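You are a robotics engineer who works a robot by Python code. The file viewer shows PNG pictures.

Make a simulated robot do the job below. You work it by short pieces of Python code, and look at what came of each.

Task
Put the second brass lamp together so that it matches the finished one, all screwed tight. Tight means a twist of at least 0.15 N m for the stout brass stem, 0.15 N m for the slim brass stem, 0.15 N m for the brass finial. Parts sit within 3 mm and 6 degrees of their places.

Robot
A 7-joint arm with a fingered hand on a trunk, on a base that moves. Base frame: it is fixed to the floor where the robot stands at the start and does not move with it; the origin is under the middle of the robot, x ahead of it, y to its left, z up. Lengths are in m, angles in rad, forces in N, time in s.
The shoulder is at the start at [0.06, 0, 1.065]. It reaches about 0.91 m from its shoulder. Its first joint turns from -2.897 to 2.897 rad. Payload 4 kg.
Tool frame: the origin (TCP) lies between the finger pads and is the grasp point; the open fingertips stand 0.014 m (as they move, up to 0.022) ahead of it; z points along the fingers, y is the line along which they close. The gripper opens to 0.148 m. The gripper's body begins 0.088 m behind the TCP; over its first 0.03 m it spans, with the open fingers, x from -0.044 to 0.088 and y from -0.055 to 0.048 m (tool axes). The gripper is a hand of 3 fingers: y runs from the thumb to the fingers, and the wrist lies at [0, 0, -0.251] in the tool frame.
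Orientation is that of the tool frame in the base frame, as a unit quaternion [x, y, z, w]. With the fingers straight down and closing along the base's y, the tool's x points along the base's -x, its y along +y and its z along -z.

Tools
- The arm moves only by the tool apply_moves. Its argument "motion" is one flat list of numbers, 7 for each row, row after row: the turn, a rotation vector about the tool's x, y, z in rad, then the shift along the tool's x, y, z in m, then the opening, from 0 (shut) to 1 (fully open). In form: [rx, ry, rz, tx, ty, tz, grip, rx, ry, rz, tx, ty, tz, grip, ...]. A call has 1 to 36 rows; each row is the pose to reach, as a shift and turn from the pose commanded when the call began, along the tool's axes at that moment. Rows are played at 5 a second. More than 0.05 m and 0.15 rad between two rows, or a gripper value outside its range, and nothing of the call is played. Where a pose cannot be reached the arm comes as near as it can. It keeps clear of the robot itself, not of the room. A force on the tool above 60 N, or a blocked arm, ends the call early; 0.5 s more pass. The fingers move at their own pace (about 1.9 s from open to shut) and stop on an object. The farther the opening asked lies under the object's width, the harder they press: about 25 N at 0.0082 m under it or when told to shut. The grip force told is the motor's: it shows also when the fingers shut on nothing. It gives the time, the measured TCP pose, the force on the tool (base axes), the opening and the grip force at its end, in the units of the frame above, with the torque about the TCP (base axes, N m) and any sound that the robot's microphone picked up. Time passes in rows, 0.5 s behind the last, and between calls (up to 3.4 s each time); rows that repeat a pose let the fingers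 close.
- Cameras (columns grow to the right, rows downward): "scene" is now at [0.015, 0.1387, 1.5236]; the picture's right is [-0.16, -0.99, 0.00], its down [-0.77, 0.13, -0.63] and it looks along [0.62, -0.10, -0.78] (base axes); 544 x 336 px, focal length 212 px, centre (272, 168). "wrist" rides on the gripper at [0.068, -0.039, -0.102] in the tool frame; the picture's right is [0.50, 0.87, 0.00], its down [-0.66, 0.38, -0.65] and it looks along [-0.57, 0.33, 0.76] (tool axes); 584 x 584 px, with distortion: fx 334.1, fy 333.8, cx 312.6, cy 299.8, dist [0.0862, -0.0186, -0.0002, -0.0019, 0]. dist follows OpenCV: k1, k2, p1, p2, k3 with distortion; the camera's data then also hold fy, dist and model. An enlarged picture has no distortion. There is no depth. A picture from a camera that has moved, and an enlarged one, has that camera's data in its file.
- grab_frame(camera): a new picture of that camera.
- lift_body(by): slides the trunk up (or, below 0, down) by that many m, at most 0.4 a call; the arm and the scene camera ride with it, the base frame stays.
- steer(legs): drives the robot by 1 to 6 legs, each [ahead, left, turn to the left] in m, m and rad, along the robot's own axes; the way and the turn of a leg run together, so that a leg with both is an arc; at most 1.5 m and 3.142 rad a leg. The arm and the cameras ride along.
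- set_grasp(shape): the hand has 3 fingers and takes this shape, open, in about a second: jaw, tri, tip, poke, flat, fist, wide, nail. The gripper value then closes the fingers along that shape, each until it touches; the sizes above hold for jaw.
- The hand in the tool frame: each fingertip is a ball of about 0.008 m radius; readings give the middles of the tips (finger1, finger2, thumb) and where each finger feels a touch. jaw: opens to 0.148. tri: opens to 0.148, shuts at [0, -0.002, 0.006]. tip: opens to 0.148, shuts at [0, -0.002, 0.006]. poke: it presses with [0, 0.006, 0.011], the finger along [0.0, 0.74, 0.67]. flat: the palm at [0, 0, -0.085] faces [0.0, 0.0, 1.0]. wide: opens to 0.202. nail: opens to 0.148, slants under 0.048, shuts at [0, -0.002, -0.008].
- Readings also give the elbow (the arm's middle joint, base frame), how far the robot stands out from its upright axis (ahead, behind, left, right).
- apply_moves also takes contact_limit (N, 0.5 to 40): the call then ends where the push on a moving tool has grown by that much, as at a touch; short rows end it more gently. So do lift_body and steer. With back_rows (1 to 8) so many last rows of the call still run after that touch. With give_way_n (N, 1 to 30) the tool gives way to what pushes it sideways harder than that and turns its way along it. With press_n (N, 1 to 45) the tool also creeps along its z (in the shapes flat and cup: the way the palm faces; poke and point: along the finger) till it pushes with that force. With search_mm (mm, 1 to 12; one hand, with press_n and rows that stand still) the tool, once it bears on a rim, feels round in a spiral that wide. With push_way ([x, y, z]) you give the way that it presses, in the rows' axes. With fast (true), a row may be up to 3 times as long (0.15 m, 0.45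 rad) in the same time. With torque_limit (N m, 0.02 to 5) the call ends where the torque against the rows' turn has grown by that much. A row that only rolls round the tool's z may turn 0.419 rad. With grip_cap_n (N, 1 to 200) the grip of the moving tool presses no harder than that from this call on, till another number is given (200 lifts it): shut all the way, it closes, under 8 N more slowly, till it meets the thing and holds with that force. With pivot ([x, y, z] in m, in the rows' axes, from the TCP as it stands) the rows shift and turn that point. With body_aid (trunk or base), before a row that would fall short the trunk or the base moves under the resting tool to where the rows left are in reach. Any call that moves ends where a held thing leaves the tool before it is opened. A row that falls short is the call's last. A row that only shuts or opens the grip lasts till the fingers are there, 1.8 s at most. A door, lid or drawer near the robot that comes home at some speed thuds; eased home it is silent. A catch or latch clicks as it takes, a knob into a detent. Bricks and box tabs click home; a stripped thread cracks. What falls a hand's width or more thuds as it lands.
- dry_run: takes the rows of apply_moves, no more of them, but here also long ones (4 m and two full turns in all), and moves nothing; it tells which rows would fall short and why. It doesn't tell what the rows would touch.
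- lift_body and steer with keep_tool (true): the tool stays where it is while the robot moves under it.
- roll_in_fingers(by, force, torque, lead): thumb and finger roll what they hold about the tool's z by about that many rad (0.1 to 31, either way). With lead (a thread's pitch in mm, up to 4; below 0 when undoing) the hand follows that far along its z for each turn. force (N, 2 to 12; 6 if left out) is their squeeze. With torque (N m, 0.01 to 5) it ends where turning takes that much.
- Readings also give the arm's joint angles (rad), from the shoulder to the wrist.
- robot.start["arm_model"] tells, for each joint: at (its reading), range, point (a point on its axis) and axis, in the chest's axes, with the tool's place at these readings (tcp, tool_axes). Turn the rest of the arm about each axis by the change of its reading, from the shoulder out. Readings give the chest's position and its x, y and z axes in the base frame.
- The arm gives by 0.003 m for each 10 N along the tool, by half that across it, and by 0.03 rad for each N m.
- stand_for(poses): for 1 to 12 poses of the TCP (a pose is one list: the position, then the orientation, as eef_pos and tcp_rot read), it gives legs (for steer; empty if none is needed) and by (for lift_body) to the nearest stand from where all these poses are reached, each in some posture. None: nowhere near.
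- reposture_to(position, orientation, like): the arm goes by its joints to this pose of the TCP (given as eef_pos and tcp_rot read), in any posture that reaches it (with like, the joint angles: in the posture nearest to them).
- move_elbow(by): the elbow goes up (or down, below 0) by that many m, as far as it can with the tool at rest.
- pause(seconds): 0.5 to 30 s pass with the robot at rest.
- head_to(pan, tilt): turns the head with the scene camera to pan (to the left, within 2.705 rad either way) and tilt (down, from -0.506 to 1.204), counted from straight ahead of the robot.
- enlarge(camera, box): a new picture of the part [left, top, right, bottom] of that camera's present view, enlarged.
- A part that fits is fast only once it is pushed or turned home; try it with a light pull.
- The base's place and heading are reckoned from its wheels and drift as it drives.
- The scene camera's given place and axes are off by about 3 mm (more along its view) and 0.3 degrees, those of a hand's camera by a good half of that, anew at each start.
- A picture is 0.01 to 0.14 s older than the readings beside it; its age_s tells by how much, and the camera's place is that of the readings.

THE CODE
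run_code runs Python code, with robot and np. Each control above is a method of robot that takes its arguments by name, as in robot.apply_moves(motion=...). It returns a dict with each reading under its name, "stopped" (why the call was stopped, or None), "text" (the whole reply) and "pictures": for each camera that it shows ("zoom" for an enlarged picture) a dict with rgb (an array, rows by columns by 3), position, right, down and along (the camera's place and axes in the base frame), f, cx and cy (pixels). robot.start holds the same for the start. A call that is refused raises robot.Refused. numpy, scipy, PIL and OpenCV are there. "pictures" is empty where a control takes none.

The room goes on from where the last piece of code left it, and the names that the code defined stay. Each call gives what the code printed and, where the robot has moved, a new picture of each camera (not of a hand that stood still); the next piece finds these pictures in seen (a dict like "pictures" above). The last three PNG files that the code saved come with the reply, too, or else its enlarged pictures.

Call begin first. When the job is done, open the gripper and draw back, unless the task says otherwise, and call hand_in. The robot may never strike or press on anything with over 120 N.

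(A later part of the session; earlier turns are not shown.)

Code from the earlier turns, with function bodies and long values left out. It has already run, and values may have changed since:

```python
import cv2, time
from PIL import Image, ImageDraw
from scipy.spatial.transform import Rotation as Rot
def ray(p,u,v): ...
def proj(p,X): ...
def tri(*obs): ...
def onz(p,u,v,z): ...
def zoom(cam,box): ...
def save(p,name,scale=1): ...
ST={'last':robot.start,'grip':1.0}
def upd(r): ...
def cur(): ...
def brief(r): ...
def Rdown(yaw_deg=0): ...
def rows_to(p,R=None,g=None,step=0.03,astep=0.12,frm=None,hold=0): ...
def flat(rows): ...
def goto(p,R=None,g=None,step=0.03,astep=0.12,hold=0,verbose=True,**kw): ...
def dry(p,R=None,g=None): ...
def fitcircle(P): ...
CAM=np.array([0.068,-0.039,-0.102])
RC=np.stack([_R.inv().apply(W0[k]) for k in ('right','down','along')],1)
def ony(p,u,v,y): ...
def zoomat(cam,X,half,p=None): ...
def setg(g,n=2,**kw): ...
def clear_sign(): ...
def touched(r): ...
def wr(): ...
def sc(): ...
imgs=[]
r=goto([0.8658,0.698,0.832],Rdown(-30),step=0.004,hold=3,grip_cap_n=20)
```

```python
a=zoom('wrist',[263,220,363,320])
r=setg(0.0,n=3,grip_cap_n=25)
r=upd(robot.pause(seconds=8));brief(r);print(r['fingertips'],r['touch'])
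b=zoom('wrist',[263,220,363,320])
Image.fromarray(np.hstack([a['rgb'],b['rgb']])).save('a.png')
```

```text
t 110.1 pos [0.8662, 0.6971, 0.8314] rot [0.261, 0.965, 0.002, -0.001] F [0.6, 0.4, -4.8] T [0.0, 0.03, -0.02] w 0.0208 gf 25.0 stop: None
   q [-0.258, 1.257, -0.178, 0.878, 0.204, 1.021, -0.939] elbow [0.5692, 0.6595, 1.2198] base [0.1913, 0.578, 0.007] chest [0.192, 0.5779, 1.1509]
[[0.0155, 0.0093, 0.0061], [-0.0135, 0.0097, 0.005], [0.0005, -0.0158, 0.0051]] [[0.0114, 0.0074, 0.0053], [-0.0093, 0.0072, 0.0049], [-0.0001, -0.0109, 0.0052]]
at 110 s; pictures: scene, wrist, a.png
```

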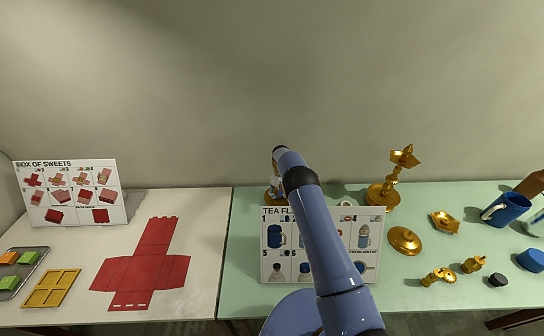

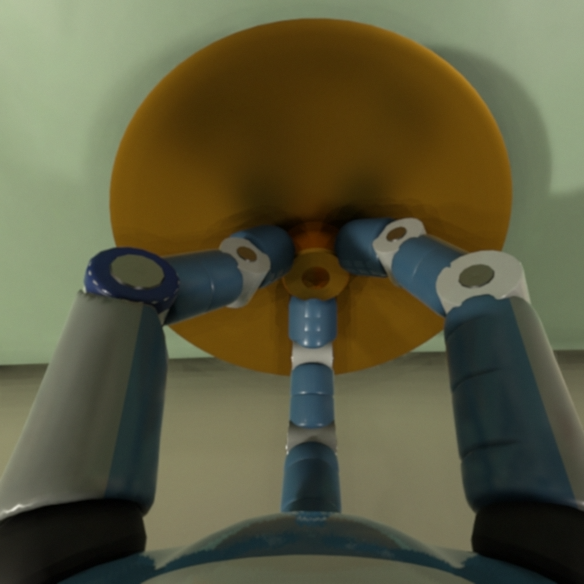

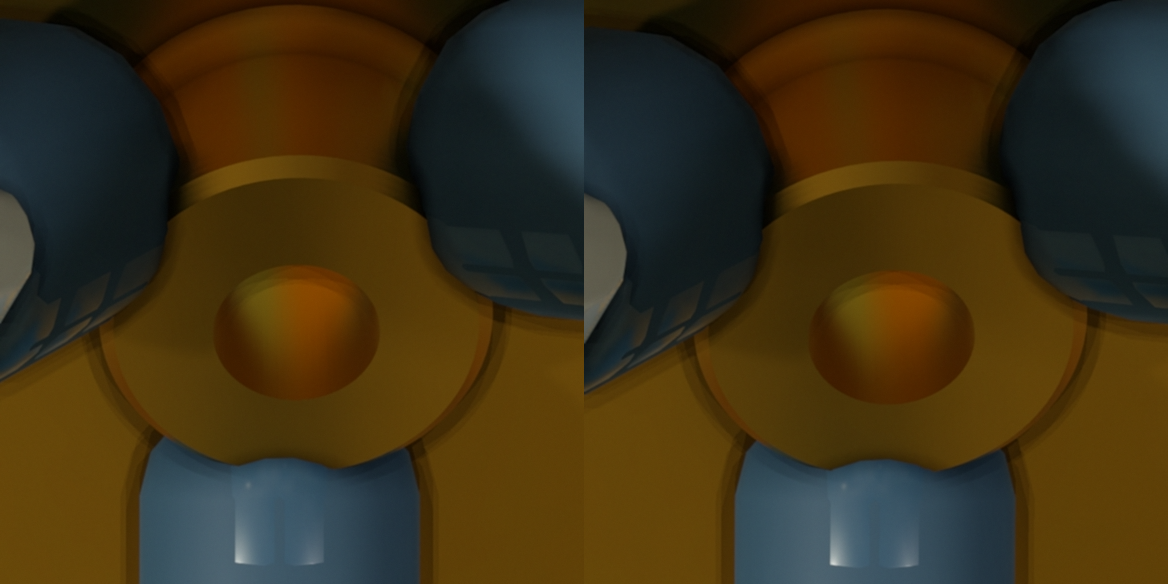

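```python
r=goto([0.84,0.68,0.93],Rdown(-30),step=0.012);print(clear_sign())
r=goto([0.81,0.64,1.12],Rdown(-30),step=0.015)
r=goto([0.62,0.55,1.12],Rdown(-30),step=0.015);print(r['touch'])
```

```text
t 112.4 pos [0.8398, 0.6815, 0.93] rot [0.262, 0.965, -0.002, 0.002] F [0.7, 0.6, -4.0] T [0.03, 0.04, -0.03] w 0.0208 gf 24.9 stop: None
   q [-0.29, 0.976, -0.23, 1.127, 0.213, 1.059, -0.981] elbow [0.5369, 0.6576, 1.3082] base [0.1913, 0.578, 0.007] chest [0.1931, 0.5776, 1.1489]
0.20157856852951297
t 115.6 pos [0.8109, 0.639, 1.1199] rot [0.257, 0.966, -0.002, 0.001] F [-0.3, -0.1, -4.9] T [-0.03, 0.0, 0.01] w 0.0205 gf 25.1 stop: None
   q [-0.234, 0.675, -0.239, 1.08, 0.147, 1.4, -1.023] elbow [0.4828, 0.6272, 1.3898] base [0.1913, 0.578, 0.007] chest [0.193, 0.5775, 1.1489]
t 119.1 pos [0.6177, 0.5511, 1.1197] rot [0.256, 0.967, 0.002, 0.0] F [0.5, 0.4, -5.2] T [-0.02, 0.04, 0.01] w 0.0203 gf 24.7 stop: None
   q [-0.225, 0.079, -0.326, 1.963, 0.033, 1.103, -1.157] elbow [0.3107, 0.5804, 1.4811] base [0.1913, 0.578, 0.007] chest [0.1919, 0.5758, 1.1519]
[[0.0117, 0.0079, 0.0056], [-0.0103, 0.0074, 0.0041], [0.0, -0.0113, 0.0051]]
at 119 s; pictures: scene, wrist
```

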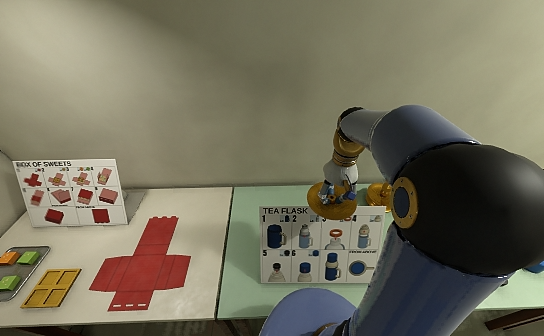

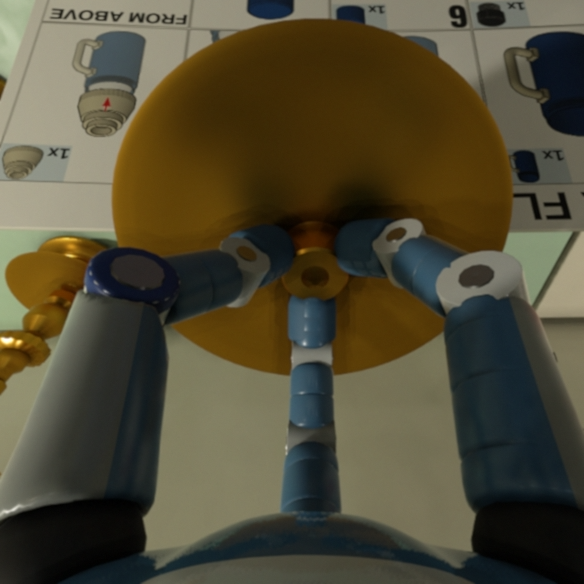

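```python
r=upd(robot.steer(legs=[[-0.075,-0.05,0],[0,-0.50,-0.007]]));brief(r);print(r['touch'])
r=upd(robot.head_to(pan=0.0,tilt=0.95))
```

```text
t 123.9 pos [0.5466, 0.0126, 1.119] rot [0.256, 0.967, 0.002, -0.002] F [-0.3, 0.4, -4.2] T [0.03, 0.02, 0.01] w 0.0202 gf 24.8 stop: None
   q [-0.225, 0.08, -0.326, 1.962, 0.033, 1.105, -1.157] elbow [0.2441, 0.0413, 1.4846] base [0.1194, 0.0353, 0.01] chest [0.1188, 0.0373, 1.1505]
[[0.0112, 0.008, 0.0064], [-0.0102, 0.0069, 0.005], [0.0001, -0.0108, 0.0046]]
at 125 s; pictures: scene, wrist
```

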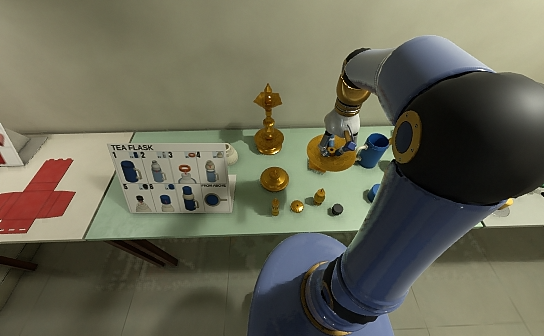

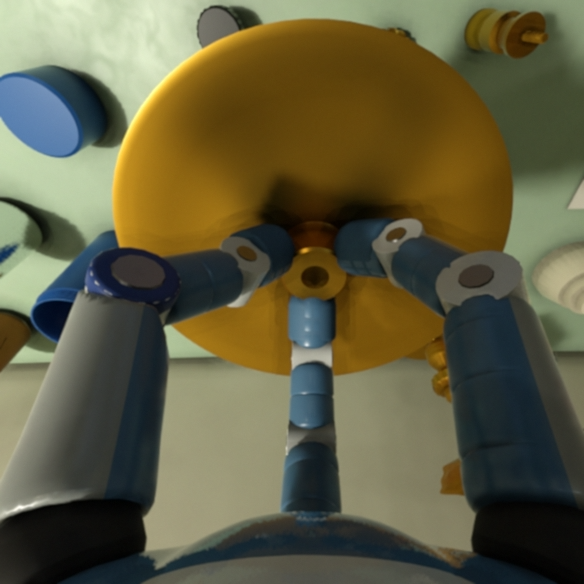

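```python
def pose_for_pixel(X,R,u,v,zt):
    d=RC@np.array([(u-312.6)/334.1,(v-299.8)/333.8,1.0]); t=CAM+d*(zt-CAM[2])/d[2]
    return np.array(X)-R.apply(t)
B=np.array([0.6606,0.1782,0.856])
views=[]
for yaw,u in ((-30,510),(-30,100),(-150,510)):
    p=pose_for_pixel(B,Rdown(yaw),u,60,0.125);print(yaw,u,p)
```

```text
-30 510 [0.7186 0.0685 0.981 ]
-30 100 [0.7183 0.2957 0.981 ]
-150 510 [0.5366 0.1828 0.981 ]
at 125 s; pictures: none, as the robot has not moved
```

```python
views=[]
for yaw,u in ((-30,510),(-90,510),(-150,510)):
    p=pose_for_pixel(B,Rdown(yaw),u,60,0.125)
    r=goto(p,Rdown(yaw),step=0.015,astep=0.1,hold=2)
    views.append(zoomat('wrist',B-[0,0,0.01],49))
```

```text
t 129.1 pos [0.7183, 0.0698, 0.9802] rot [0.261, 0.965, 0.002, 0.001] F [0.4, 0.3, -3.8] T [0.01, -0.01, 0.0] w 0.0202 gf 25.3 stop: None
   q [-0.19, 0.73, -0.225, 1.442, 0.183, 0.988, -1.114] elbow [0.4262, 0.081, 1.3811] base [0.1194, 0.0354, 0.01] chest [0.119, 0.0375, 1.1505]
t 132.2 pos [0.5953, 0.071, 0.9831] rot [0.705, 0.709, -0.002, -0.001] F [-0.3, -0.4, -4.8] T [0.0, 0.04, 0.01] w 0.0197 gf 25.4 stop: None
   q [-0.492, 0.459, -0.51, 1.977, 0.307, 0.784, -0.188] elbow [0.3434, 0.1107, 1.4381] base [0.1194, 0.0354, 0.01] chest [0.119, 0.0375, 1.1503]
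t 135.3 pos [0.5352, 0.1841, 0.9803] rot [0.966, 0.258, 0.001, 0.002] F [-0.5, 0.2, -3.9] T [0.0, -0.01, -0.02] w 0.0197 gf 24.6 stop: None
   q [-1.016, 0.443, -0.756, 2.103, 0.44, 0.752, 1.04] elbow [0.2873, 0.1673, 1.4444] base [0.1194, 0.0354, 0.01] chest [0.1188, 0.0376, 1.1505]
at 135 s; pictures: scene, wrist, 194_zoom.png, 197_zoom.png, 200_zoom.png
```

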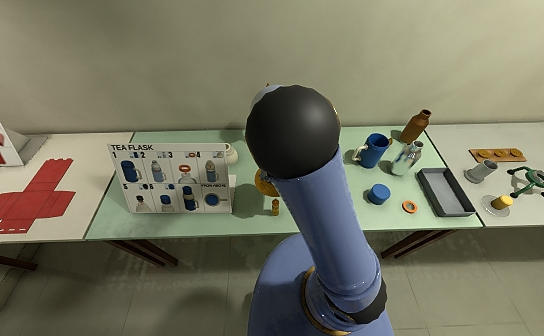

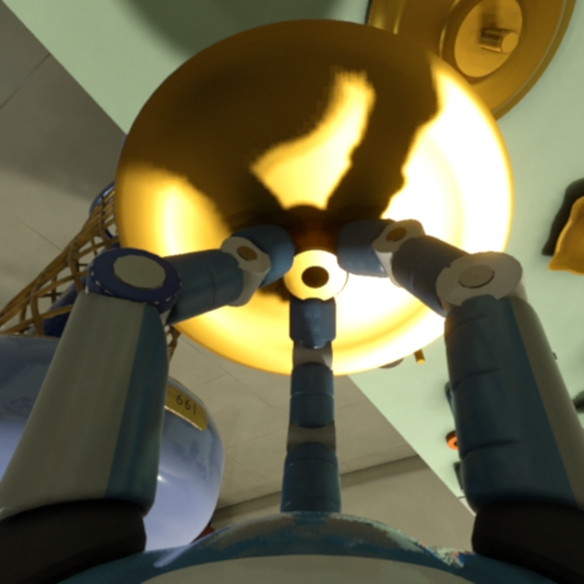

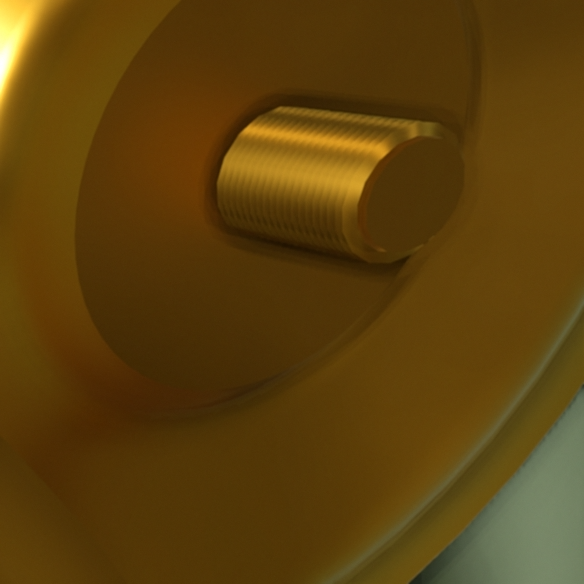

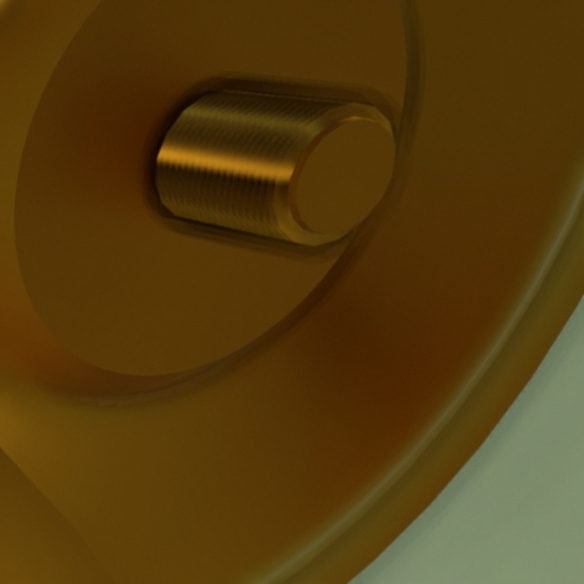

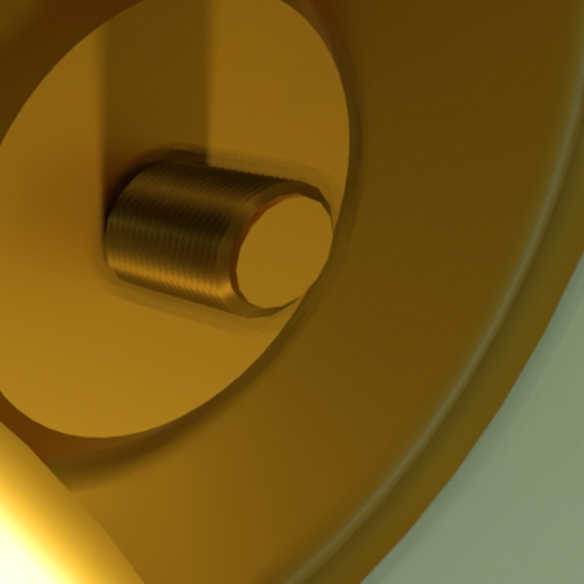

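```python
uv=[(416,195),(346,176),(284,252)]
B1,e=tri(*[(p,*x) for p,x in zip(views,uv)]);print(B1,e)
for p,x in zip(views,uv): print(onz(p,*x,B1[2]),onz(p,*x,0.855),p['position'])
v=views[2]
print('top flat',fitcircle([onz(v,*x,B1[2]) for x in [(236,264),(296,195),(332,236),(272,308)]]))
print('stud',fitcircle([onz(v,*x,B1[2]-0.001) for x in [(222,262),(297,181),(260,317)]]))
for z in (0.815,0.82,0.825): print(z,'boss',fitcircle([onz(v,*x,z) for x in [(350,140),(100,437),(10,385),(0,145),(150,2),(290,8),(270,340)]]), 'foot',fitcircle([onz(v,*x,z) for x in [(105,240),(160,161),(120,280)]]))
# held plate's hole in the tool frame
def ray_tool(p,u,v):
    o,d=ray(p,u,v);P,R=cur();return R.inv().apply(o-P),R.inv().apply(d)
hz=zoom('wrist',[263,220,363,320]);o,d=ray_tool(hz,307,336)
for zt in (-0.001,0.0,0.001,0.002): print(zt,o+d*(zt-o[2])/d[2])
```

```text
[0.6559 0.1821 0.8577] [0.0005, 0.0004, 0.0003]
[0.6564 0.1823 0.8577] [0.6566 0.1837 0.855 ] [0.6409 0.0673 1.0837]
[0.6555 0.1821 0.8577] [0.6567 0.1826 0.855 ] [0.5558 0.1399 1.0845]
[0.6558 0.1819 0.8577] [0.6568 0.181  0.855 ] [0.5756 0.2498 1.0827]
top flat (array([0.6558, 0.1818]), np.float64(0.004008422961631504), np.float64(2.8928552977690888e-05))
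stud (array([0.6559, 0.1819]), np.float64(0.004851785417088837), np.float64(2.167005070307049e-15))
0.815 boss (array([0.6601, 0.1783]), np.float64(0.01860354992826104), np.float64(0.0003014655144525654)) foot (array([0.6603, 0.1779]), np.float64(0.005417227394439619), np.float64(4.921028092166198e-15))
0.82 boss (array([0.6585, 0.1796]), np.float64(0.018256079813804584), np.float64(0.00029583485486243716)) foot (array([0.6587, 0.1792]), np.float64(0.005316046456905212), np.float64(1.1390573240797346e-14))
0.825 boss (array([0.6569, 0.1809]), np.float64(0.01790860969933143), np.float64(0.00029020419527242254)) foot (array([0.6571, 0.1806]), np.float64(0.005214865519359209), np.float64(4.692241395191731e-15))
-0.001 [ 0.0024  0.003  -0.001 ]
0.0 [0.0018 0.0034 0.    ]
0.001 [0.0011 0.0037 0.001 ]
0.002 [0.0005 0.0041 0.002 ]
at 135 s; pictures: 202_zoom.png
```

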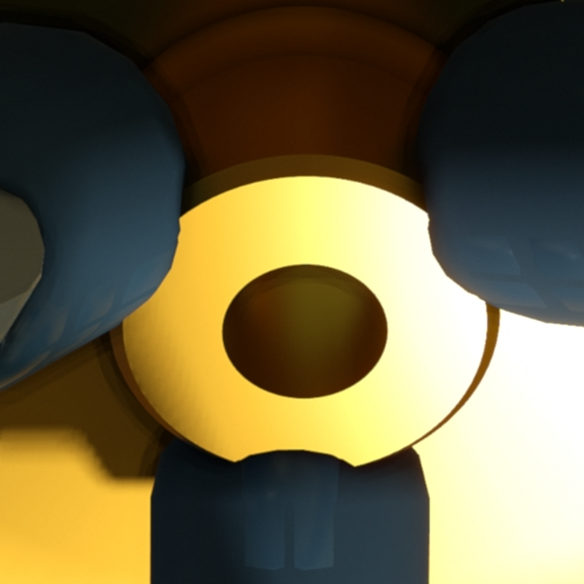

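```python
off=np.array([0.0005,0.0022,0])
R=Rdown(-30);P=B1-R.apply(off)
r=goto([0.60,0.15,0.98],Rdown(-90),step=0.015,astep=0.1,verbose=False)
r=goto([P[0],P[1],0.96],R,step=0.015,astep=0.1)
r=goto([P[0],P[1],0.892],R,step=0.008,hold=2)
s=zoomat('scene',[P[0],P[1],0.86],45)
print(P)
```

```text
t 140.7 pos [0.6547, 0.1786, 0.9598] rot [0.256, 0.967, 0.002, 0.002] F [-0.6, 0.9, -5.5] T [-0.01, -0.02, 0.0] w 0.0198 gf 25.2 stop: None
   q [-0.415, 0.642, -0.19, 1.67, 0.154, 0.838, -0.883] elbow [0.3924, 0.1283, 1.3998] base [0.1194, 0.0354, 0.01] chest [0.12, 0.0381, 1.1493]
t 143.4 pos [0.655, 0.1824, 0.8924] rot [0.257, 0.966, -0.001, -0.003] F [-0.3, 0.2, -4.7] T [-0.04, -0.02, -0.01] w 0.0202 gf 25.1 stop: None
   q [-0.414, 0.778, -0.185, 1.672, 0.202, 0.714, -0.913] elbow [0.4196, 0.1417, 1.3639] base [0.1194, 0.0354, 0.01] chest [0.1202, 0.0381, 1.1497]
[0.6553 0.1799 0.8577]
at 143 s; pictures: scene, wrist, 207_zoom.png
```

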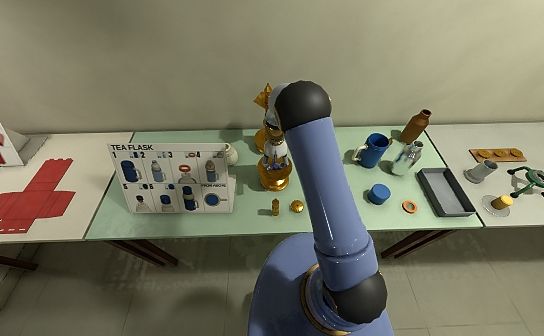

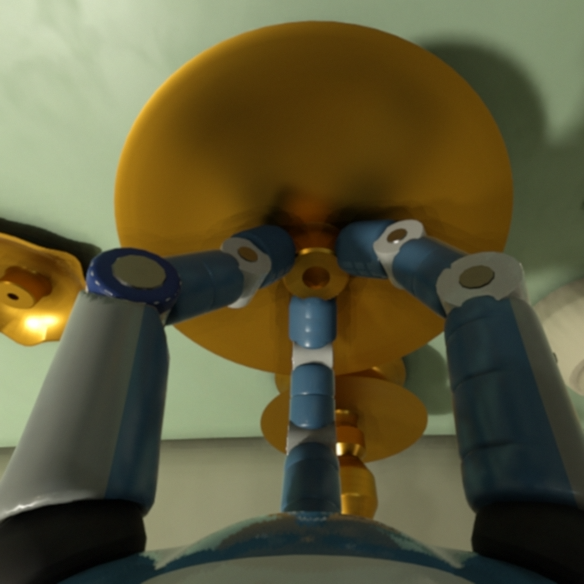

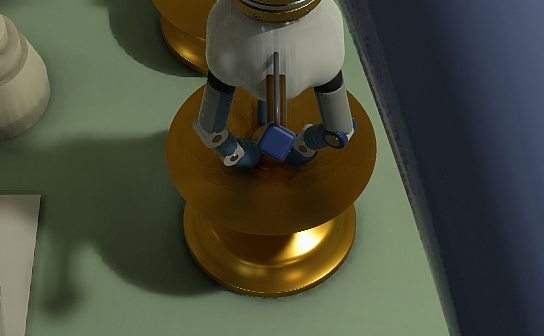

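```python
from scipy.optimize import least_squares
from scipy.ndimage import map_coordinates
def circle_pts(c,n,r,th):
    n=np.array(n,float);n/=np.linalg.norm(n);a=np.cross([0,1,0],n);a/=np.linalg.norm(a);b=np.cross(n,a)
    return np.array(c)+r*(np.outer(np.cos(th),a)+np.outer(np.sin(th),b))
def edge_refine(p,c,n,r,chan,th=None,w=8,minstep=8,sign=0):
    if th is None: th=np.linspace(0,2*np.pi,120,endpoint=False)
    uv=proj(p,circle_pts(c,n,r,th));uv2=proj(p,circle_pts(c,n,r,th+1e-3));cc=proj(p,c)[0]
    img=cv2.GaussianBlur(chan(p['rgb'].astype(float)),(0,0),1.0);out=[]
    for a,b in zip(uv,uv2):
        t=(b-a)/np.linalg.norm(b-a);nn=np.array([t[1],-t[0]])
        if nn@(a-cc)<0: nn=-nn
        s=np.arange(-w,w+.01,0.25);q=a+np.outer(s,nn)
        if (q<1).any() or (q[:,0]>img.shape[1]-2).any() or (q[:,1]>img.shape[0]-2).any(): continue
        g=np.gradient(map_coordinates(img,[q[:,1],q[:,0]],order=1))*4
        g=np.abs(g) if sign==0 else g*sign
        i=np.argmax(g)
        if g[i]>minstep and 0<i<len(s)-1: out.append(q[i])
    return np.array(out)
def circ_res(p,pts,c,n,r):
    n=np.array(n,float);n/=np.linalg.norm(n);res=[]
    for u,v in pts:
        o,d=ray(p,u,v);X=o+d*((c-o)@n)/(d@n);res.append(np.linalg.norm(X-c)-r)
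    return np.array(res)
def show(p,ptsl,name='a.png'):
    im=p['rgb'].copy()
    for pts,col in zip(ptsl,[(255,0,0),(0,255,255),(255,0,255),(0,255,0)]*3):
        for u,v in pts: cv2.circle(im,(int(round(u)),int(round(v))),1,col,-1)
    Image.fromarray(im).save(name)
w=wr();hz=zoom('wrist',[263,220,363,320]);p0,R0=cur()
yel=lambda a:(a[...,0]-a[...,2])/(a.sum(2)+10)*300
rim=edge_refine(w,p0+[0,0.002,-0.011],[0,0,1],0.0755,yel,w=12,minstep=8,sign=-1)
rim=rim[(rim[:,1]<228)|((rim[:,1]>300)&(rim[:,0]>185)&(rim[:,0]<275))]
show(w,[rim])
for rr in (0.074,0.075,0.076):
    f=least_squares(lambda x:circ_res(w,rim,x[:3],[x[3],x[4],1],rr),np.r_[p0+[0,0.002,-0.011],0,0],loss='soft_l1',f_scale=0.0003,x_scale=[.001,.001,.001,.01,.01])
    print(rr,f.x[:3]-p0,np.degrees(f.x[3:]),np.std(f.fun))
```

```text
0.074 [ 0.0009 -0.0002 -0.01  ] [0.1391 0.9358] 0.00011066818813187463
0.075 [ 0.002  -0.0001 -0.0116] [0.1359 0.9374] 0.00011219931367284882
0.076 [ 0.003  -0.0001 -0.0131] [0.1327 0.939 ] 0.00011373193188140388
at 143 s; pictures: a.png
```

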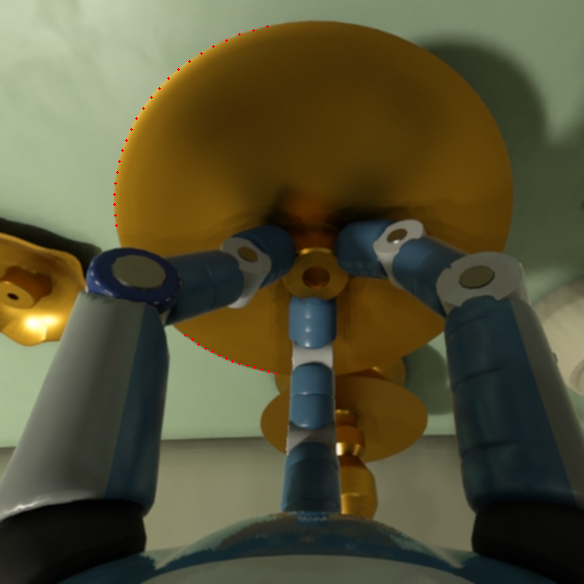

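```python
c=p0+[0.002,0,-0.0116]
ini=proj(w,circle_pts(c,[0,0,1],0.075,np.linspace(0,6.28,60)))
rim=edge_refine(w,c,[0,0,1],0.075,yel,w=8,minstep=8,sign=-1)
print(len(rim))
rim=rim[(rim[:,1]<228)|((rim[:,1]>300)&(rim[:,0]>185)&(rim[:,0]<275))]
show(w,[rim,ini])
for rr in (0.074,0.075,0.076):
    f=least_squares(lambda x:circ_res(w,rim,x[:3],[x[3],x[4],1],rr),np.r_[p0+[0,0.002,-0.011],0,0],loss='soft_l1',f_scale=0.0003,x_scale=[.001,.001,.001,.01,.01])
    print(rr,f.x[:3]-p0,np.degrees(f.x[3:]),np.std(f.fun))
print(w['position']-p0, p0)
```

```text
92
0.074 [ 0.0009 -0.0002 -0.0103] [0.0809 1.1007] 7.639514423092775e-05
0.075 [ 0.002  -0.0002 -0.0118] [0.0809 1.1007] 7.742768081978971e-05
0.076 [ 0.003  -0.0001 -0.0133] [0.0809 1.1007] 7.846022811256949e-05
[-0.077  -0.0019  0.1033] [0.655  0.1824 0.8924]
at 143 s; pictures: a.png
```

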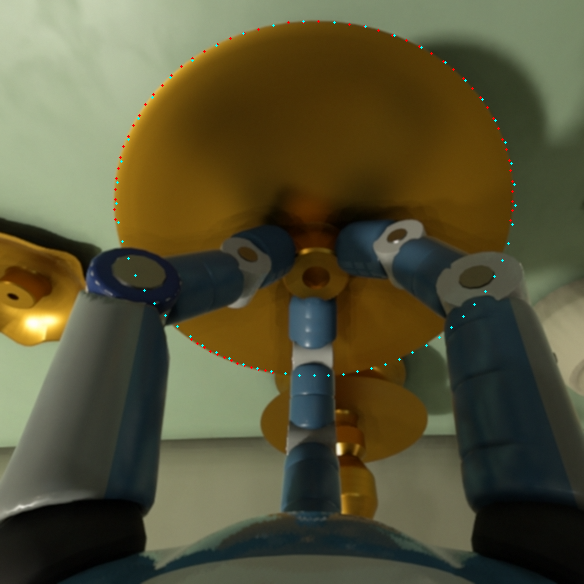

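```python
g=robot.grab_frame(camera='wrist');print(g['text'],g.keys())
print(g['pictures']['wrist']['position'])
for i in range(3):
    r=upd(robot.pause(seconds=0.5));brief(r)
    w=wr();p0,R0=cur();print(w['position'],R0.inv().apply(w['position']-p0),R0.inv().apply(w['along']))
```

```text
taken dict_keys(['stopped', 'text', 'taken', 'pictures'])
[0.578  0.1805 0.9957]
t 143.9 pos [0.655, 0.1825, 0.8924] rot [0.257, 0.966, -0.001, -0.003] F [-0.1, 0.0, -4.1] T [-0.01, 0.0, 0.0] w 0.0201 gf 24.8 stop: None
   q [-0.414, 0.778, -0.185, 1.672, 0.202, 0.714, -0.913] elbow [0.4196, 0.1417, 1.3639] base [0.1194, 0.0354, 0.01] chest [0.1202, 0.0381, 1.1497]
[0.578  0.1805 0.9957] [ 0.0664 -0.0404 -0.1028] [-0.566   0.3299  0.7555]
t 144.4 pos [0.655, 0.1825, 0.8924] rot [0.257, 0.966, -0.001, -0.003] F [1.2, -0.7, -4.1] T [0.02, -0.01, -0.04] w 0.0201 gf 25.2 stop: None
   q [-0.414, 0.778, -0.185, 1.672, 0.202, 0.714, -0.913] elbow [0.4196, 0.1417, 1.3639] base [0.1194, 0.0354, 0.01] chest [0.1202, 0.0381, 1.1497]
[0.578  0.1805 0.9957] [ 0.0664 -0.0404 -0.1028] [-0.566   0.3299  0.7556]
t 144.9 pos [0.655, 0.1825, 0.8924] rot [0.257, 0.966, -0.001, -0.003] F [-0.2, 0.1, -5.0] T [-0.01, 0.01, 0.02] w 0.0201 gf 25.1 stop: None
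   q [-0.414, 0.778, -0.185, 1.672, 0.202, 0.714, -0.913] elbow [0.4196, 0.1417, 1.3639] base [0.1194, 0.0354, 0.01] chest [0.1202, 0.0381, 1.1497]
[0.578  0.1805 0.9957] [ 0.0664 -0.0404 -0.1028] [-0.5659  0.3299  0.7556]
at 145 s; pictures: scene, wrist
```

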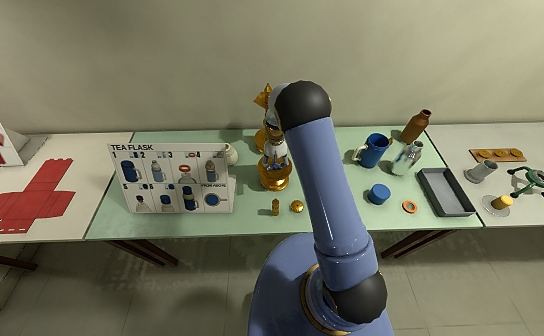

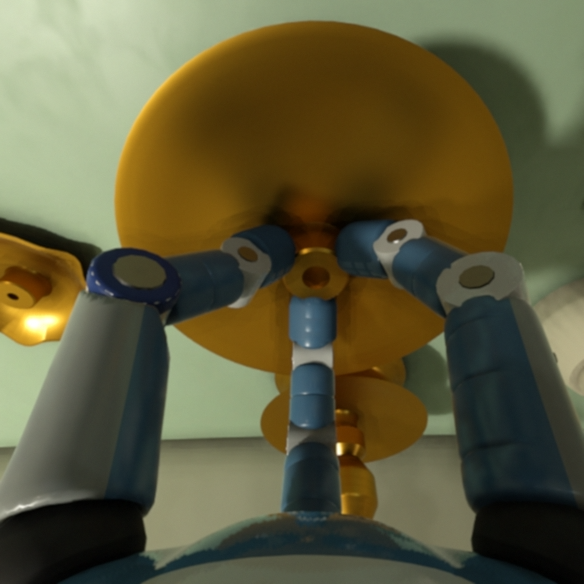

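```python
def campose(w=None):
    if w is None:w=wr()
    M=np.stack([w['right'],w['down'],w['along']],1)
    R=Rot.from_matrix(M@RCn.T);return np.array(w['position'])-R.apply(CAM),R
_a=np.array([-0.57,0.33,0.76]);_r=np.array([0.5,0.866,0]);
U,_,Vt=np.linalg.svd(RC);RCn=U@Vt
def rel(d,g=None,n=1,hold=0,rv=(0,0,0),**kw):
    R=cur()[1];t=R.inv().apply(d);g=ST['grip'] if g is None else g;ST['grip']=g
    rv=R.inv().apply(rv)
    rows=[list(rv*i/n)+list(t*i/n)+[g] for i in range(1,n+1)];rows+=[rows[-1]]*hold
    return upd(robot.apply_moves(motion=flat(rows),**kw))
r=rel([-0.001,0,0]);print(r['eef_pos'],campose()[0])
for i in range(8):
    r=rel([0,0,-0.001]);p,R=campose();print(r['eef_pos'],p,np.degrees((R*Rdown(-30).inv()).as_rotvec()),r['force'])
```

```text
[0.6549, 0.1815, 0.8905] [0.6553 0.1802 0.8926]
[0.6535, 0.1804, 0.8904] [0.6543 0.181  0.8908] [0.1399 0.2757 0.1092] [-0.1, 0.0, -4.0]
[0.6546, 0.1803, 0.8895] [0.655  0.1809 0.891 ] [0.0637 0.3589 0.2723] [0.3, -0.3, -5.4]
[0.6547, 0.1821, 0.8888] [0.6558 0.1802 0.8884] [0.0361 0.3652 0.0734] [0.6, 0.0, -4.3]
[0.6533, 0.1815, 0.8878] [0.6543 0.1808 0.8888] [0.0269 0.3409 0.0099] [0.1, 0.2, -4.8]
[0.6541, 0.1798, 0.8874] [0.655  0.1816 0.8887] [0.0546 0.2595 0.1229] [0.5, -0.2, -4.4]
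[0.6527, 0.1812, 0.8862] [0.6541 0.1805 0.8862] [0.0698 0.349  0.082 ] [-0.6, 0.4, -5.6]
[0.6526, 0.1812, 0.8863] [0.654  0.1804 0.8862] [0.0716 0.349  0.077 ] [-0.4, 0.2, -4.3]
[0.6534, 0.1815, 0.8841] [0.6544 0.1811 0.8841] [0.0379 0.2551 0.1206] [-0.3, -0.2, -5.4]
at 151 s; pictures: scene, wrist
```

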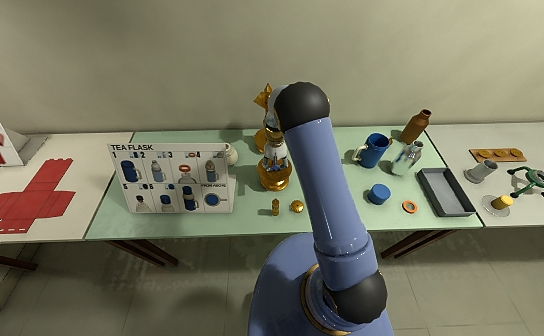

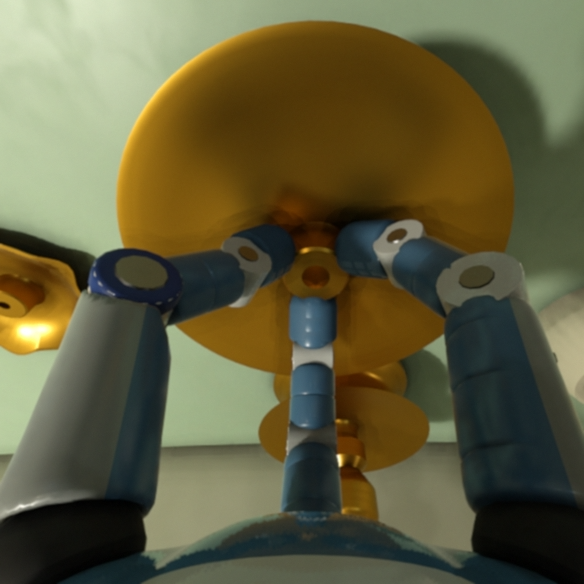

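```python
r=rel([0,0.0005,0])
for i in range(14):
    r=rel([0,0,-0.001],hold=1);p,R=campose();print(r['eef_pos'],p,r['force'],r.get('mean force'),r['torque'])
    if r['force'][2]>-1.5: break
```

```text
[0.6536, 0.1824, 0.8827] [0.6545 0.1806 0.8837] [-0.1, -0.3, -4.6] None [-0.03, 0.02, 0.0]
[0.654, 0.181, 0.883] [0.6561 0.1819 0.8831] [-0.2, -1.0, -4.8] None [-0.05, 0.02, 0.03]
[0.6528, 0.1812, 0.8803] [0.6539 0.1806 0.8815] [-1.1, 0.2, -3.5] None [0.02, 0.01, -0.01]
[0.6533, 0.1809, 0.879] [0.6546 0.1793 0.88  ] [-1.4, 0.0, -5.1] None [-0.03, 0.03, -0.01]
[0.6545, 0.1812, 0.8784] [0.6547 0.1809 0.8787] [0.5, -0.3, -3.7] None [0.01, 0.0, 0.01]
[0.6533, 0.1802, 0.8769] [0.6536 0.1801 0.8782] [0.2, 0.4, -4.9] None [-0.04, 0.01, -0.03]
[0.6542, 0.1807, 0.8776] [0.6551 0.181  0.878 ] [-0.8, -0.3, -4.7] None [-0.03, 0.01, 0.02]
[0.6534, 0.1808, 0.8763] [0.6552 0.1798 0.8772] [0.4, 0.0, -4.8] None [0.0, 0.0, 0.0]
[0.6543, 0.1803, 0.8745] [0.6559 0.181  0.8766] [2.5, 1.1, -4.4] None [0.0, -0.07, 0.0]
[0.6539, 0.1814, 0.8751] [0.6553 0.1814 0.8751] [0.4, -0.4, -5.1] None [-0.01, -0.01, -0.01]
[0.6557, 0.1823, 0.8724] [0.6551 0.1817 0.8741] [0.0, -0.3, -5.4] None [-0.05, -0.01, 0.04]
[0.6544, 0.1816, 0.871] [0.6546 0.1822 0.8727] [1.2, -0.3, -4.9] None [-0.01, -0.02, 0.03]
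[0.6537, 0.1814, 0.871] [0.6556 0.1826 0.8712] [2.6, 0.4, -4.2] None [-0.02, -0.05, -0.02]
[0.6534, 0.181, 0.8695] [0.6552 0.1817 0.8698] [3.2, -0.5, -3.9] None [-0.02, -0.05, -0.01]
at 165 s; pictures: scene, wrist
```

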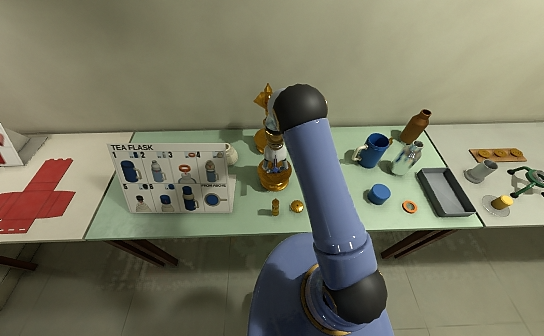

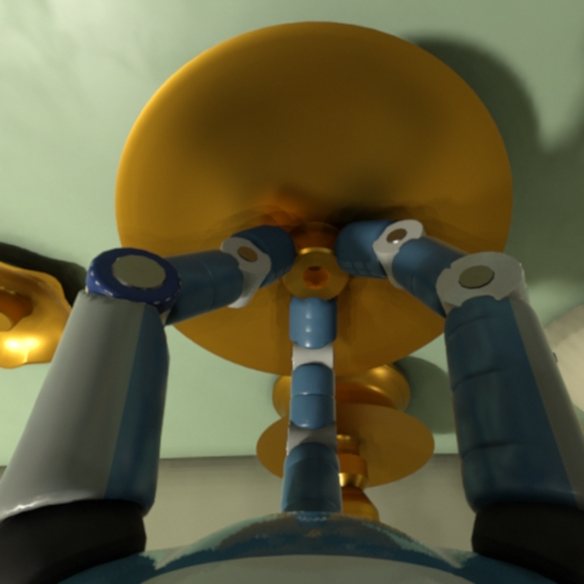

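```python
for i in range(26):
    F=np.array(ST['last']['force'])
    dxy=np.where(np.abs(F[:2])>1.5,np.sign(F[:2])*0.0003,0)
    r=rel([dxy[0],dxy[1],-0.001],hold=1);print(r['eef_pos'],r['force'],r['torque'])
    if r['force'][2]>-0.5: break
z=zoom('wrist',[263,220,363,320])
```

```text
[0.654, 0.1801, 0.8678] [0.0, 0.1, -4.9] [0.01, 0.01, -0.01]
[0.6545, 0.1812, 0.8679] [0.3, -0.7, -4.4] [0.02, 0.02, 0.02]
[0.654, 0.1815, 0.866] [0.5, 0.6, -4.0] [0.0, 0.0, -0.04]
[0.6541, 0.1822, 0.8655] [0.2, 0.3, -4.1] [0.03, 0.02, -0.01]
[0.6549, 0.1807, 0.8645] [0.1, 0.6, -5.4] [-0.01, -0.04, 0.0]
[0.655, 0.1806, 0.8642] [0.7, -0.1, -4.0] [-0.01, 0.0, 0.01]
[0.6547, 0.1803, 0.8641] [2.2, -0.4, -4.5] [0.01, -0.02, -0.02]
[0.6534, 0.1803, 0.8626] [0.5, -0.7, -4.0] [0.02, 0.0, 0.01]
[0.6543, 0.1805, 0.8604] [1.8, -0.1, -3.2] [-0.04, 0.0, 0.01]
[0.6539, 0.1817, 0.8602] [0.8, -0.5, -4.7] [-0.04, -0.01, 0.02]
[0.6537, 0.1812, 0.8597] [1.6, 1.5, -4.2] [0.02, -0.02, 0.02]
[0.655, 0.1805, 0.8581] [-0.1, 0.3, -5.2] [-0.02, -0.02, 0.01]
[0.6532, 0.1803, 0.8576] [0.0, 1.1, -4.7] [0.0, -0.01, -0.01]
[0.6557, 0.1813, 0.8567] [-1.3, 0.2, -3.9] [-0.03, 0.0, -0.01]
[0.6539, 0.1818, 0.8563] [1.7, -1.0, -3.9] [-0.01, 0.04, -0.02]
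[0.6546, 0.1819, 0.8552] [0.9, 0.6, -4.3] [0.0, 0.0, 0.03]
[0.6562, 0.1803, 0.853] [0.2, 0.7, -4.7] [0.0, 0.04, 0.0]
[0.6546, 0.1814, 0.852] [0.0, -0.9, -3.1] [0.01, -0.01, 0.04]
[0.656, 0.1816, 0.8513] [0.9, 0.2, -5.3] [-0.03, 0.0, -0.01]
[0.6557, 0.1811, 0.8508] [0.1, 0.0, -4.7] [-0.03, 0.01, -0.01]
[0.6548, 0.1805, 0.849] [0.9, 0.1, -4.8] [0.0, -0.03, 0.02]
[0.655, 0.1806, 0.8486] [-0.4, -0.9, -3.3] [0.02, 0.0, -0.01]
[0.6551, 0.1814, 0.8488] [-1.2, -0.9, 0.8] [0.02, -0.01, -0.01]
at 186 s; pictures: scene, wrist, 291_zoom.png
```

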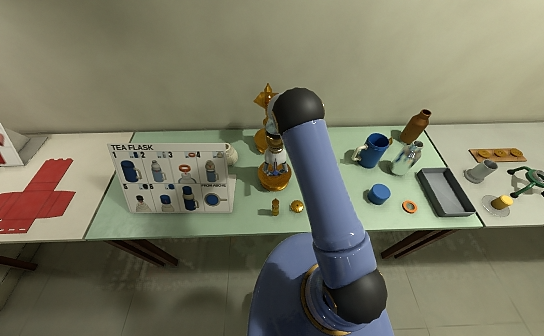

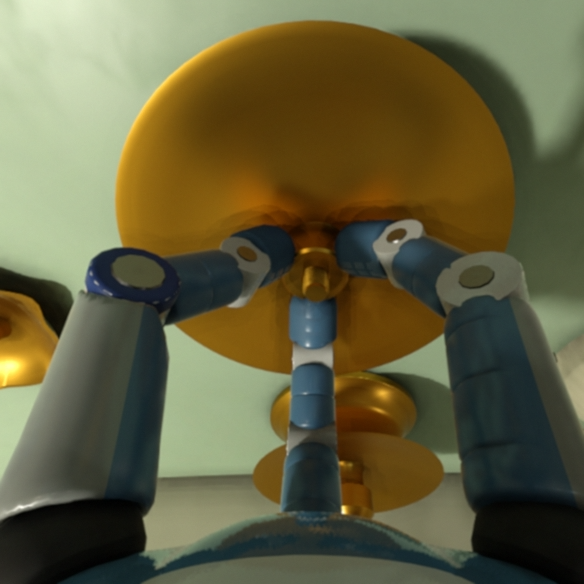

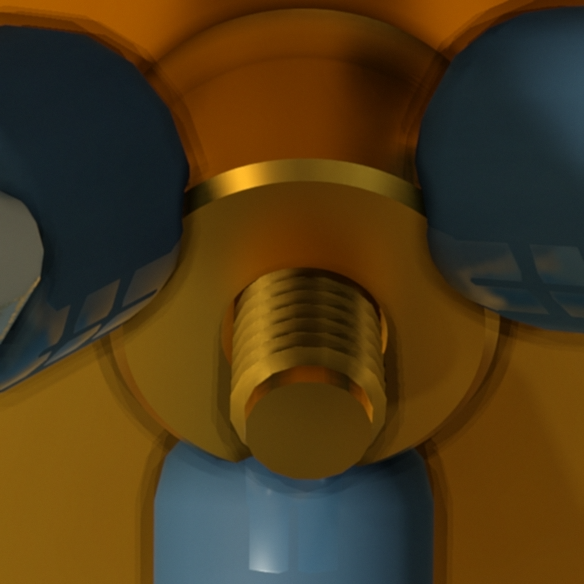

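```python
r=setg(0.3,n=2);brief(r)
r=rel([0,0,0.05],n=6)
B=np.array([0.6559,0.1821,0.8577])
views=[]
for yaw in (-30,-120,-210):
    r=goto([B[0],B[1],0.91],Rdown(yaw),g=0.5,hold=1,astep=0.15)
    views.append(zoomat('wrist',B,49))
```

```text
t 187.9 pos [0.6552, 0.1817, 0.8488] rot [0.257, 0.966, -0.001, -0.002] F [-0.8, 0.1, -0.2] T [0.0, 0.01, 0.01] w 0.0441 gf 0.0 stop: None
   q [-0.396, 0.871, -0.159, 1.658, 0.209, 0.632, -0.918] elbow [0.4357, 0.1434, 1.3424] base [0.1194, 0.0354, 0.01] chest [0.1199, 0.038, 1.1497]
t 190.4 pos [0.6557, 0.1819, 0.9104] rot [0.261, 0.965, 0.001, -0.002] F [-0.2, 0.3, -0.6] T [-0.03, 0.0, -0.01] w 0.0726 gf 0.0 stop: None
   q [-0.412, 0.745, -0.178, 1.665, 0.182, 0.75, -0.885] elbow [0.416, 0.1361, 1.3743] base [0.1194, 0.0354, 0.01] chest [0.1198, 0.038, 1.1497]
t 193.2 pos [0.6573, 0.1831, 0.9104] rot [0.866, 0.5, 0.002, 0.002] F [0.6, 0.0, -0.2] T [0.0, -0.01, 0.0] w 0.0735 gf 0.1 stop: None
   q [-0.677, 0.815, -0.552, 1.67, 0.548, 0.808, 0.417] elbow [0.3992, 0.1929, 1.3591] base [0.1194, 0.0354, 0.01] chest [0.1207, 0.0381, 1.151]
t 195.9 pos [0.6555, 0.1812, 0.9095] rot [0.966, -0.26, -0.001, 0.002] F [0.3, -1.0, 0.4] T [-0.01, 0.05, -0.03] w 0.0735 gf 0.1 stop: None
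   q [-0.867, 0.946, -0.866, 1.665, 0.855, 0.956, 1.785] elbow [0.3847, 0.243, 1.3277] base [0.1194, 0.0354, 0.01] chest [0.1207, 0.0377, 1.1499]
at 196 s; pictures: scene, wrist, 297_zoom.png, 300_zoom.png, 303_zoom.png
```

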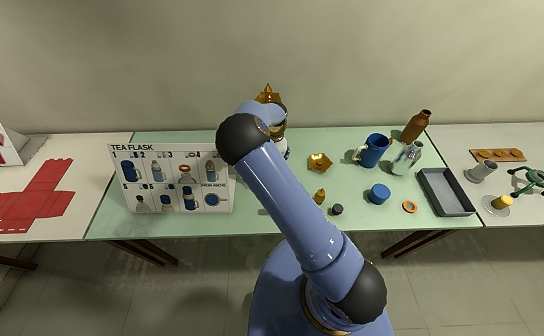

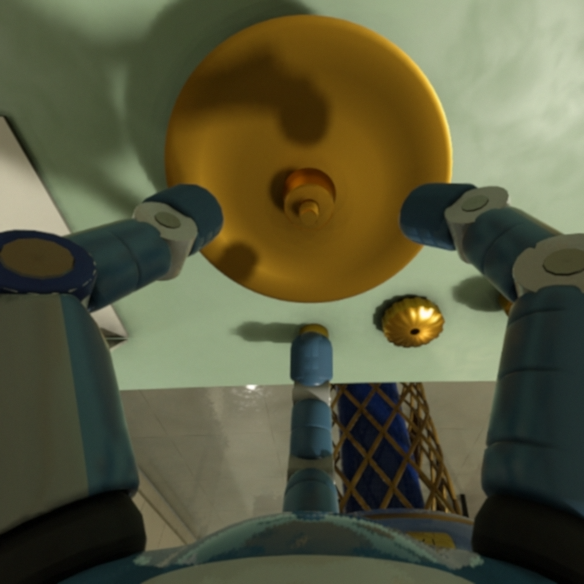

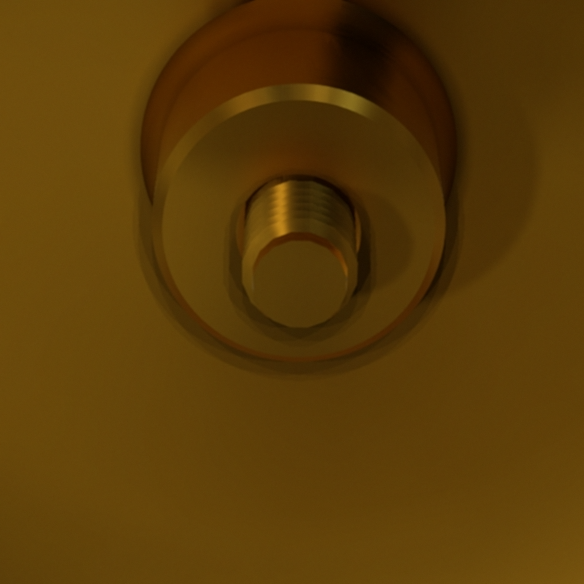

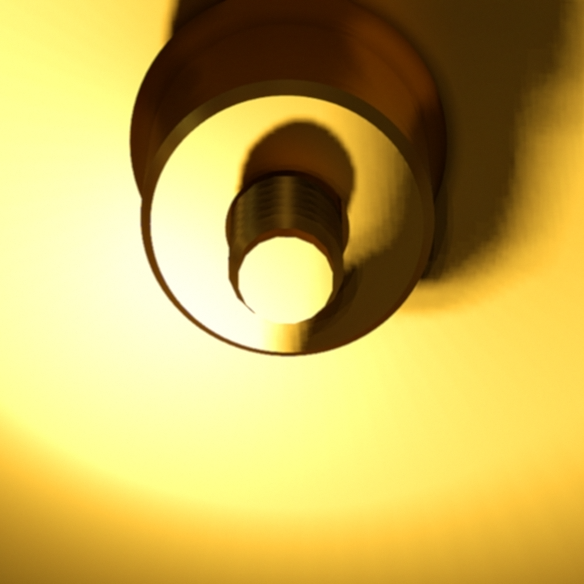

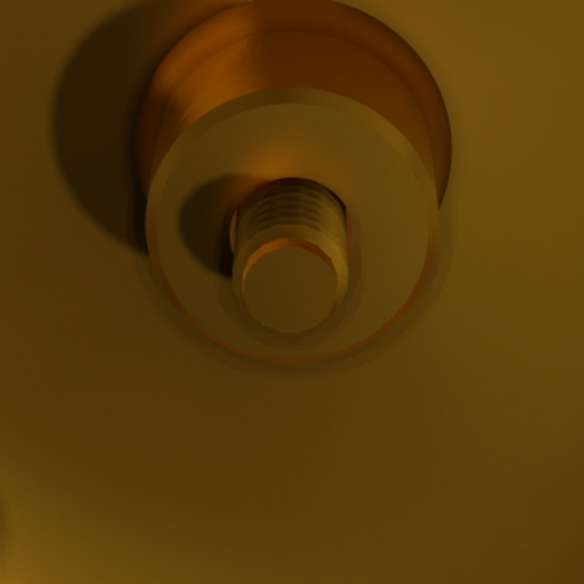

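```python
uv=[(300,283),(286,280),(290.5,289)]
B2,e=tri(*[(p,*x) for p,x in zip(views,uv)]);print(B2,e)
for p,x in zip(views,uv): print(onz(p,*x,B2[2]))
uvh=[(303,229),(288,224),(292,231)]
print('hub top',tri(*[(p,*x) for p,x in zip(views,uvh)]))
r=goto([0.64,0.12,0.97],Rdown(-120),astep=0.15,verbose=False)
T=np.array([0.5405,-0.001,0.8925])
views=[]
r=goto([T[0],T[1],0.96],Rdown(-120),g=0.6,hold=1,astep=0.15)
views.append(zoomat('wrist',T-[0,0,0.02],70))
r=goto([T[0],T[1],0.96],Rdown(0),g=0.6,hold=1,astep=0.15)
views.append(zoomat('wrist',T-[0,0,0.02],70))
r=goto([T[0]-0.11,T[1],0.93],Rdown(-30),g=0.9,hold=1,astep=0.15)
views.append(zoomat('wrist',T-[0,0,0.055],70))
```

```text
[0.6556 0.1825 0.8572] [0.0002, 0.0002, 0.0002]
[0.6558 0.1826 0.8572]
[0.6556 0.1826 0.8572]
[0.6556 0.1822 0.8572]
hub top (array([0.6557, 0.1825, 0.8465]), [0.0003, 0.0001, 0.0004])
t 200.5 pos [0.5435, -0.0012, 0.9602] rot [0.866, 0.5, 0.001, 0.001] F [0.9, 0.8, 0.4] T [-0.01, 0.01, 0.03] w 0.0883 gf 0.0 stop: None
   q [-0.466, 0.426, -0.681, 2.183, 0.436, 0.665, 0.014] elbow [0.3373, 0.0919, 1.4431] base [0.1194, 0.0354, 0.01] chest [0.1209, 0.0376, 1.1504]
t 203.7 pos [0.5394, -0.0003, 0.9593] rot [-0.002, 1.0, -0.001, -0.001] F [-0.2, -0.4, 0.3] T [-0.03, -0.03, 0.03] w 0.0883 gf 0.1 stop: None
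   q [-0.045, 0.347, -0.185, 2.196, 0.106, 0.609, -1.778] elbow [0.3289, 0.0419, 1.4537] base [0.1194, 0.0354, 0.01] chest [0.1199, 0.0378, 1.1506]
t 205.2 pos [0.4319, -0.0022, 0.9307] rot [0.262, 0.965, 0.002, -0.004] F [-0.3, 0.2, -0.2] T [-0.01, -0.02, 0.02] w 0.1347 gf 0.1 stop: None
   q [-0.098, 0.223, -0.288, 2.56, 0.183, 0.38, -1.388] elbow [0.291, 0.0399, 1.4726] base [0.1194, 0.0354, 0.01] chest [0.1198, 0.0377, 1.1506]
at 205 s; pictures: scene, wrist, 308_zoom.png, 311_zoom.png, 314_zoom.png
```

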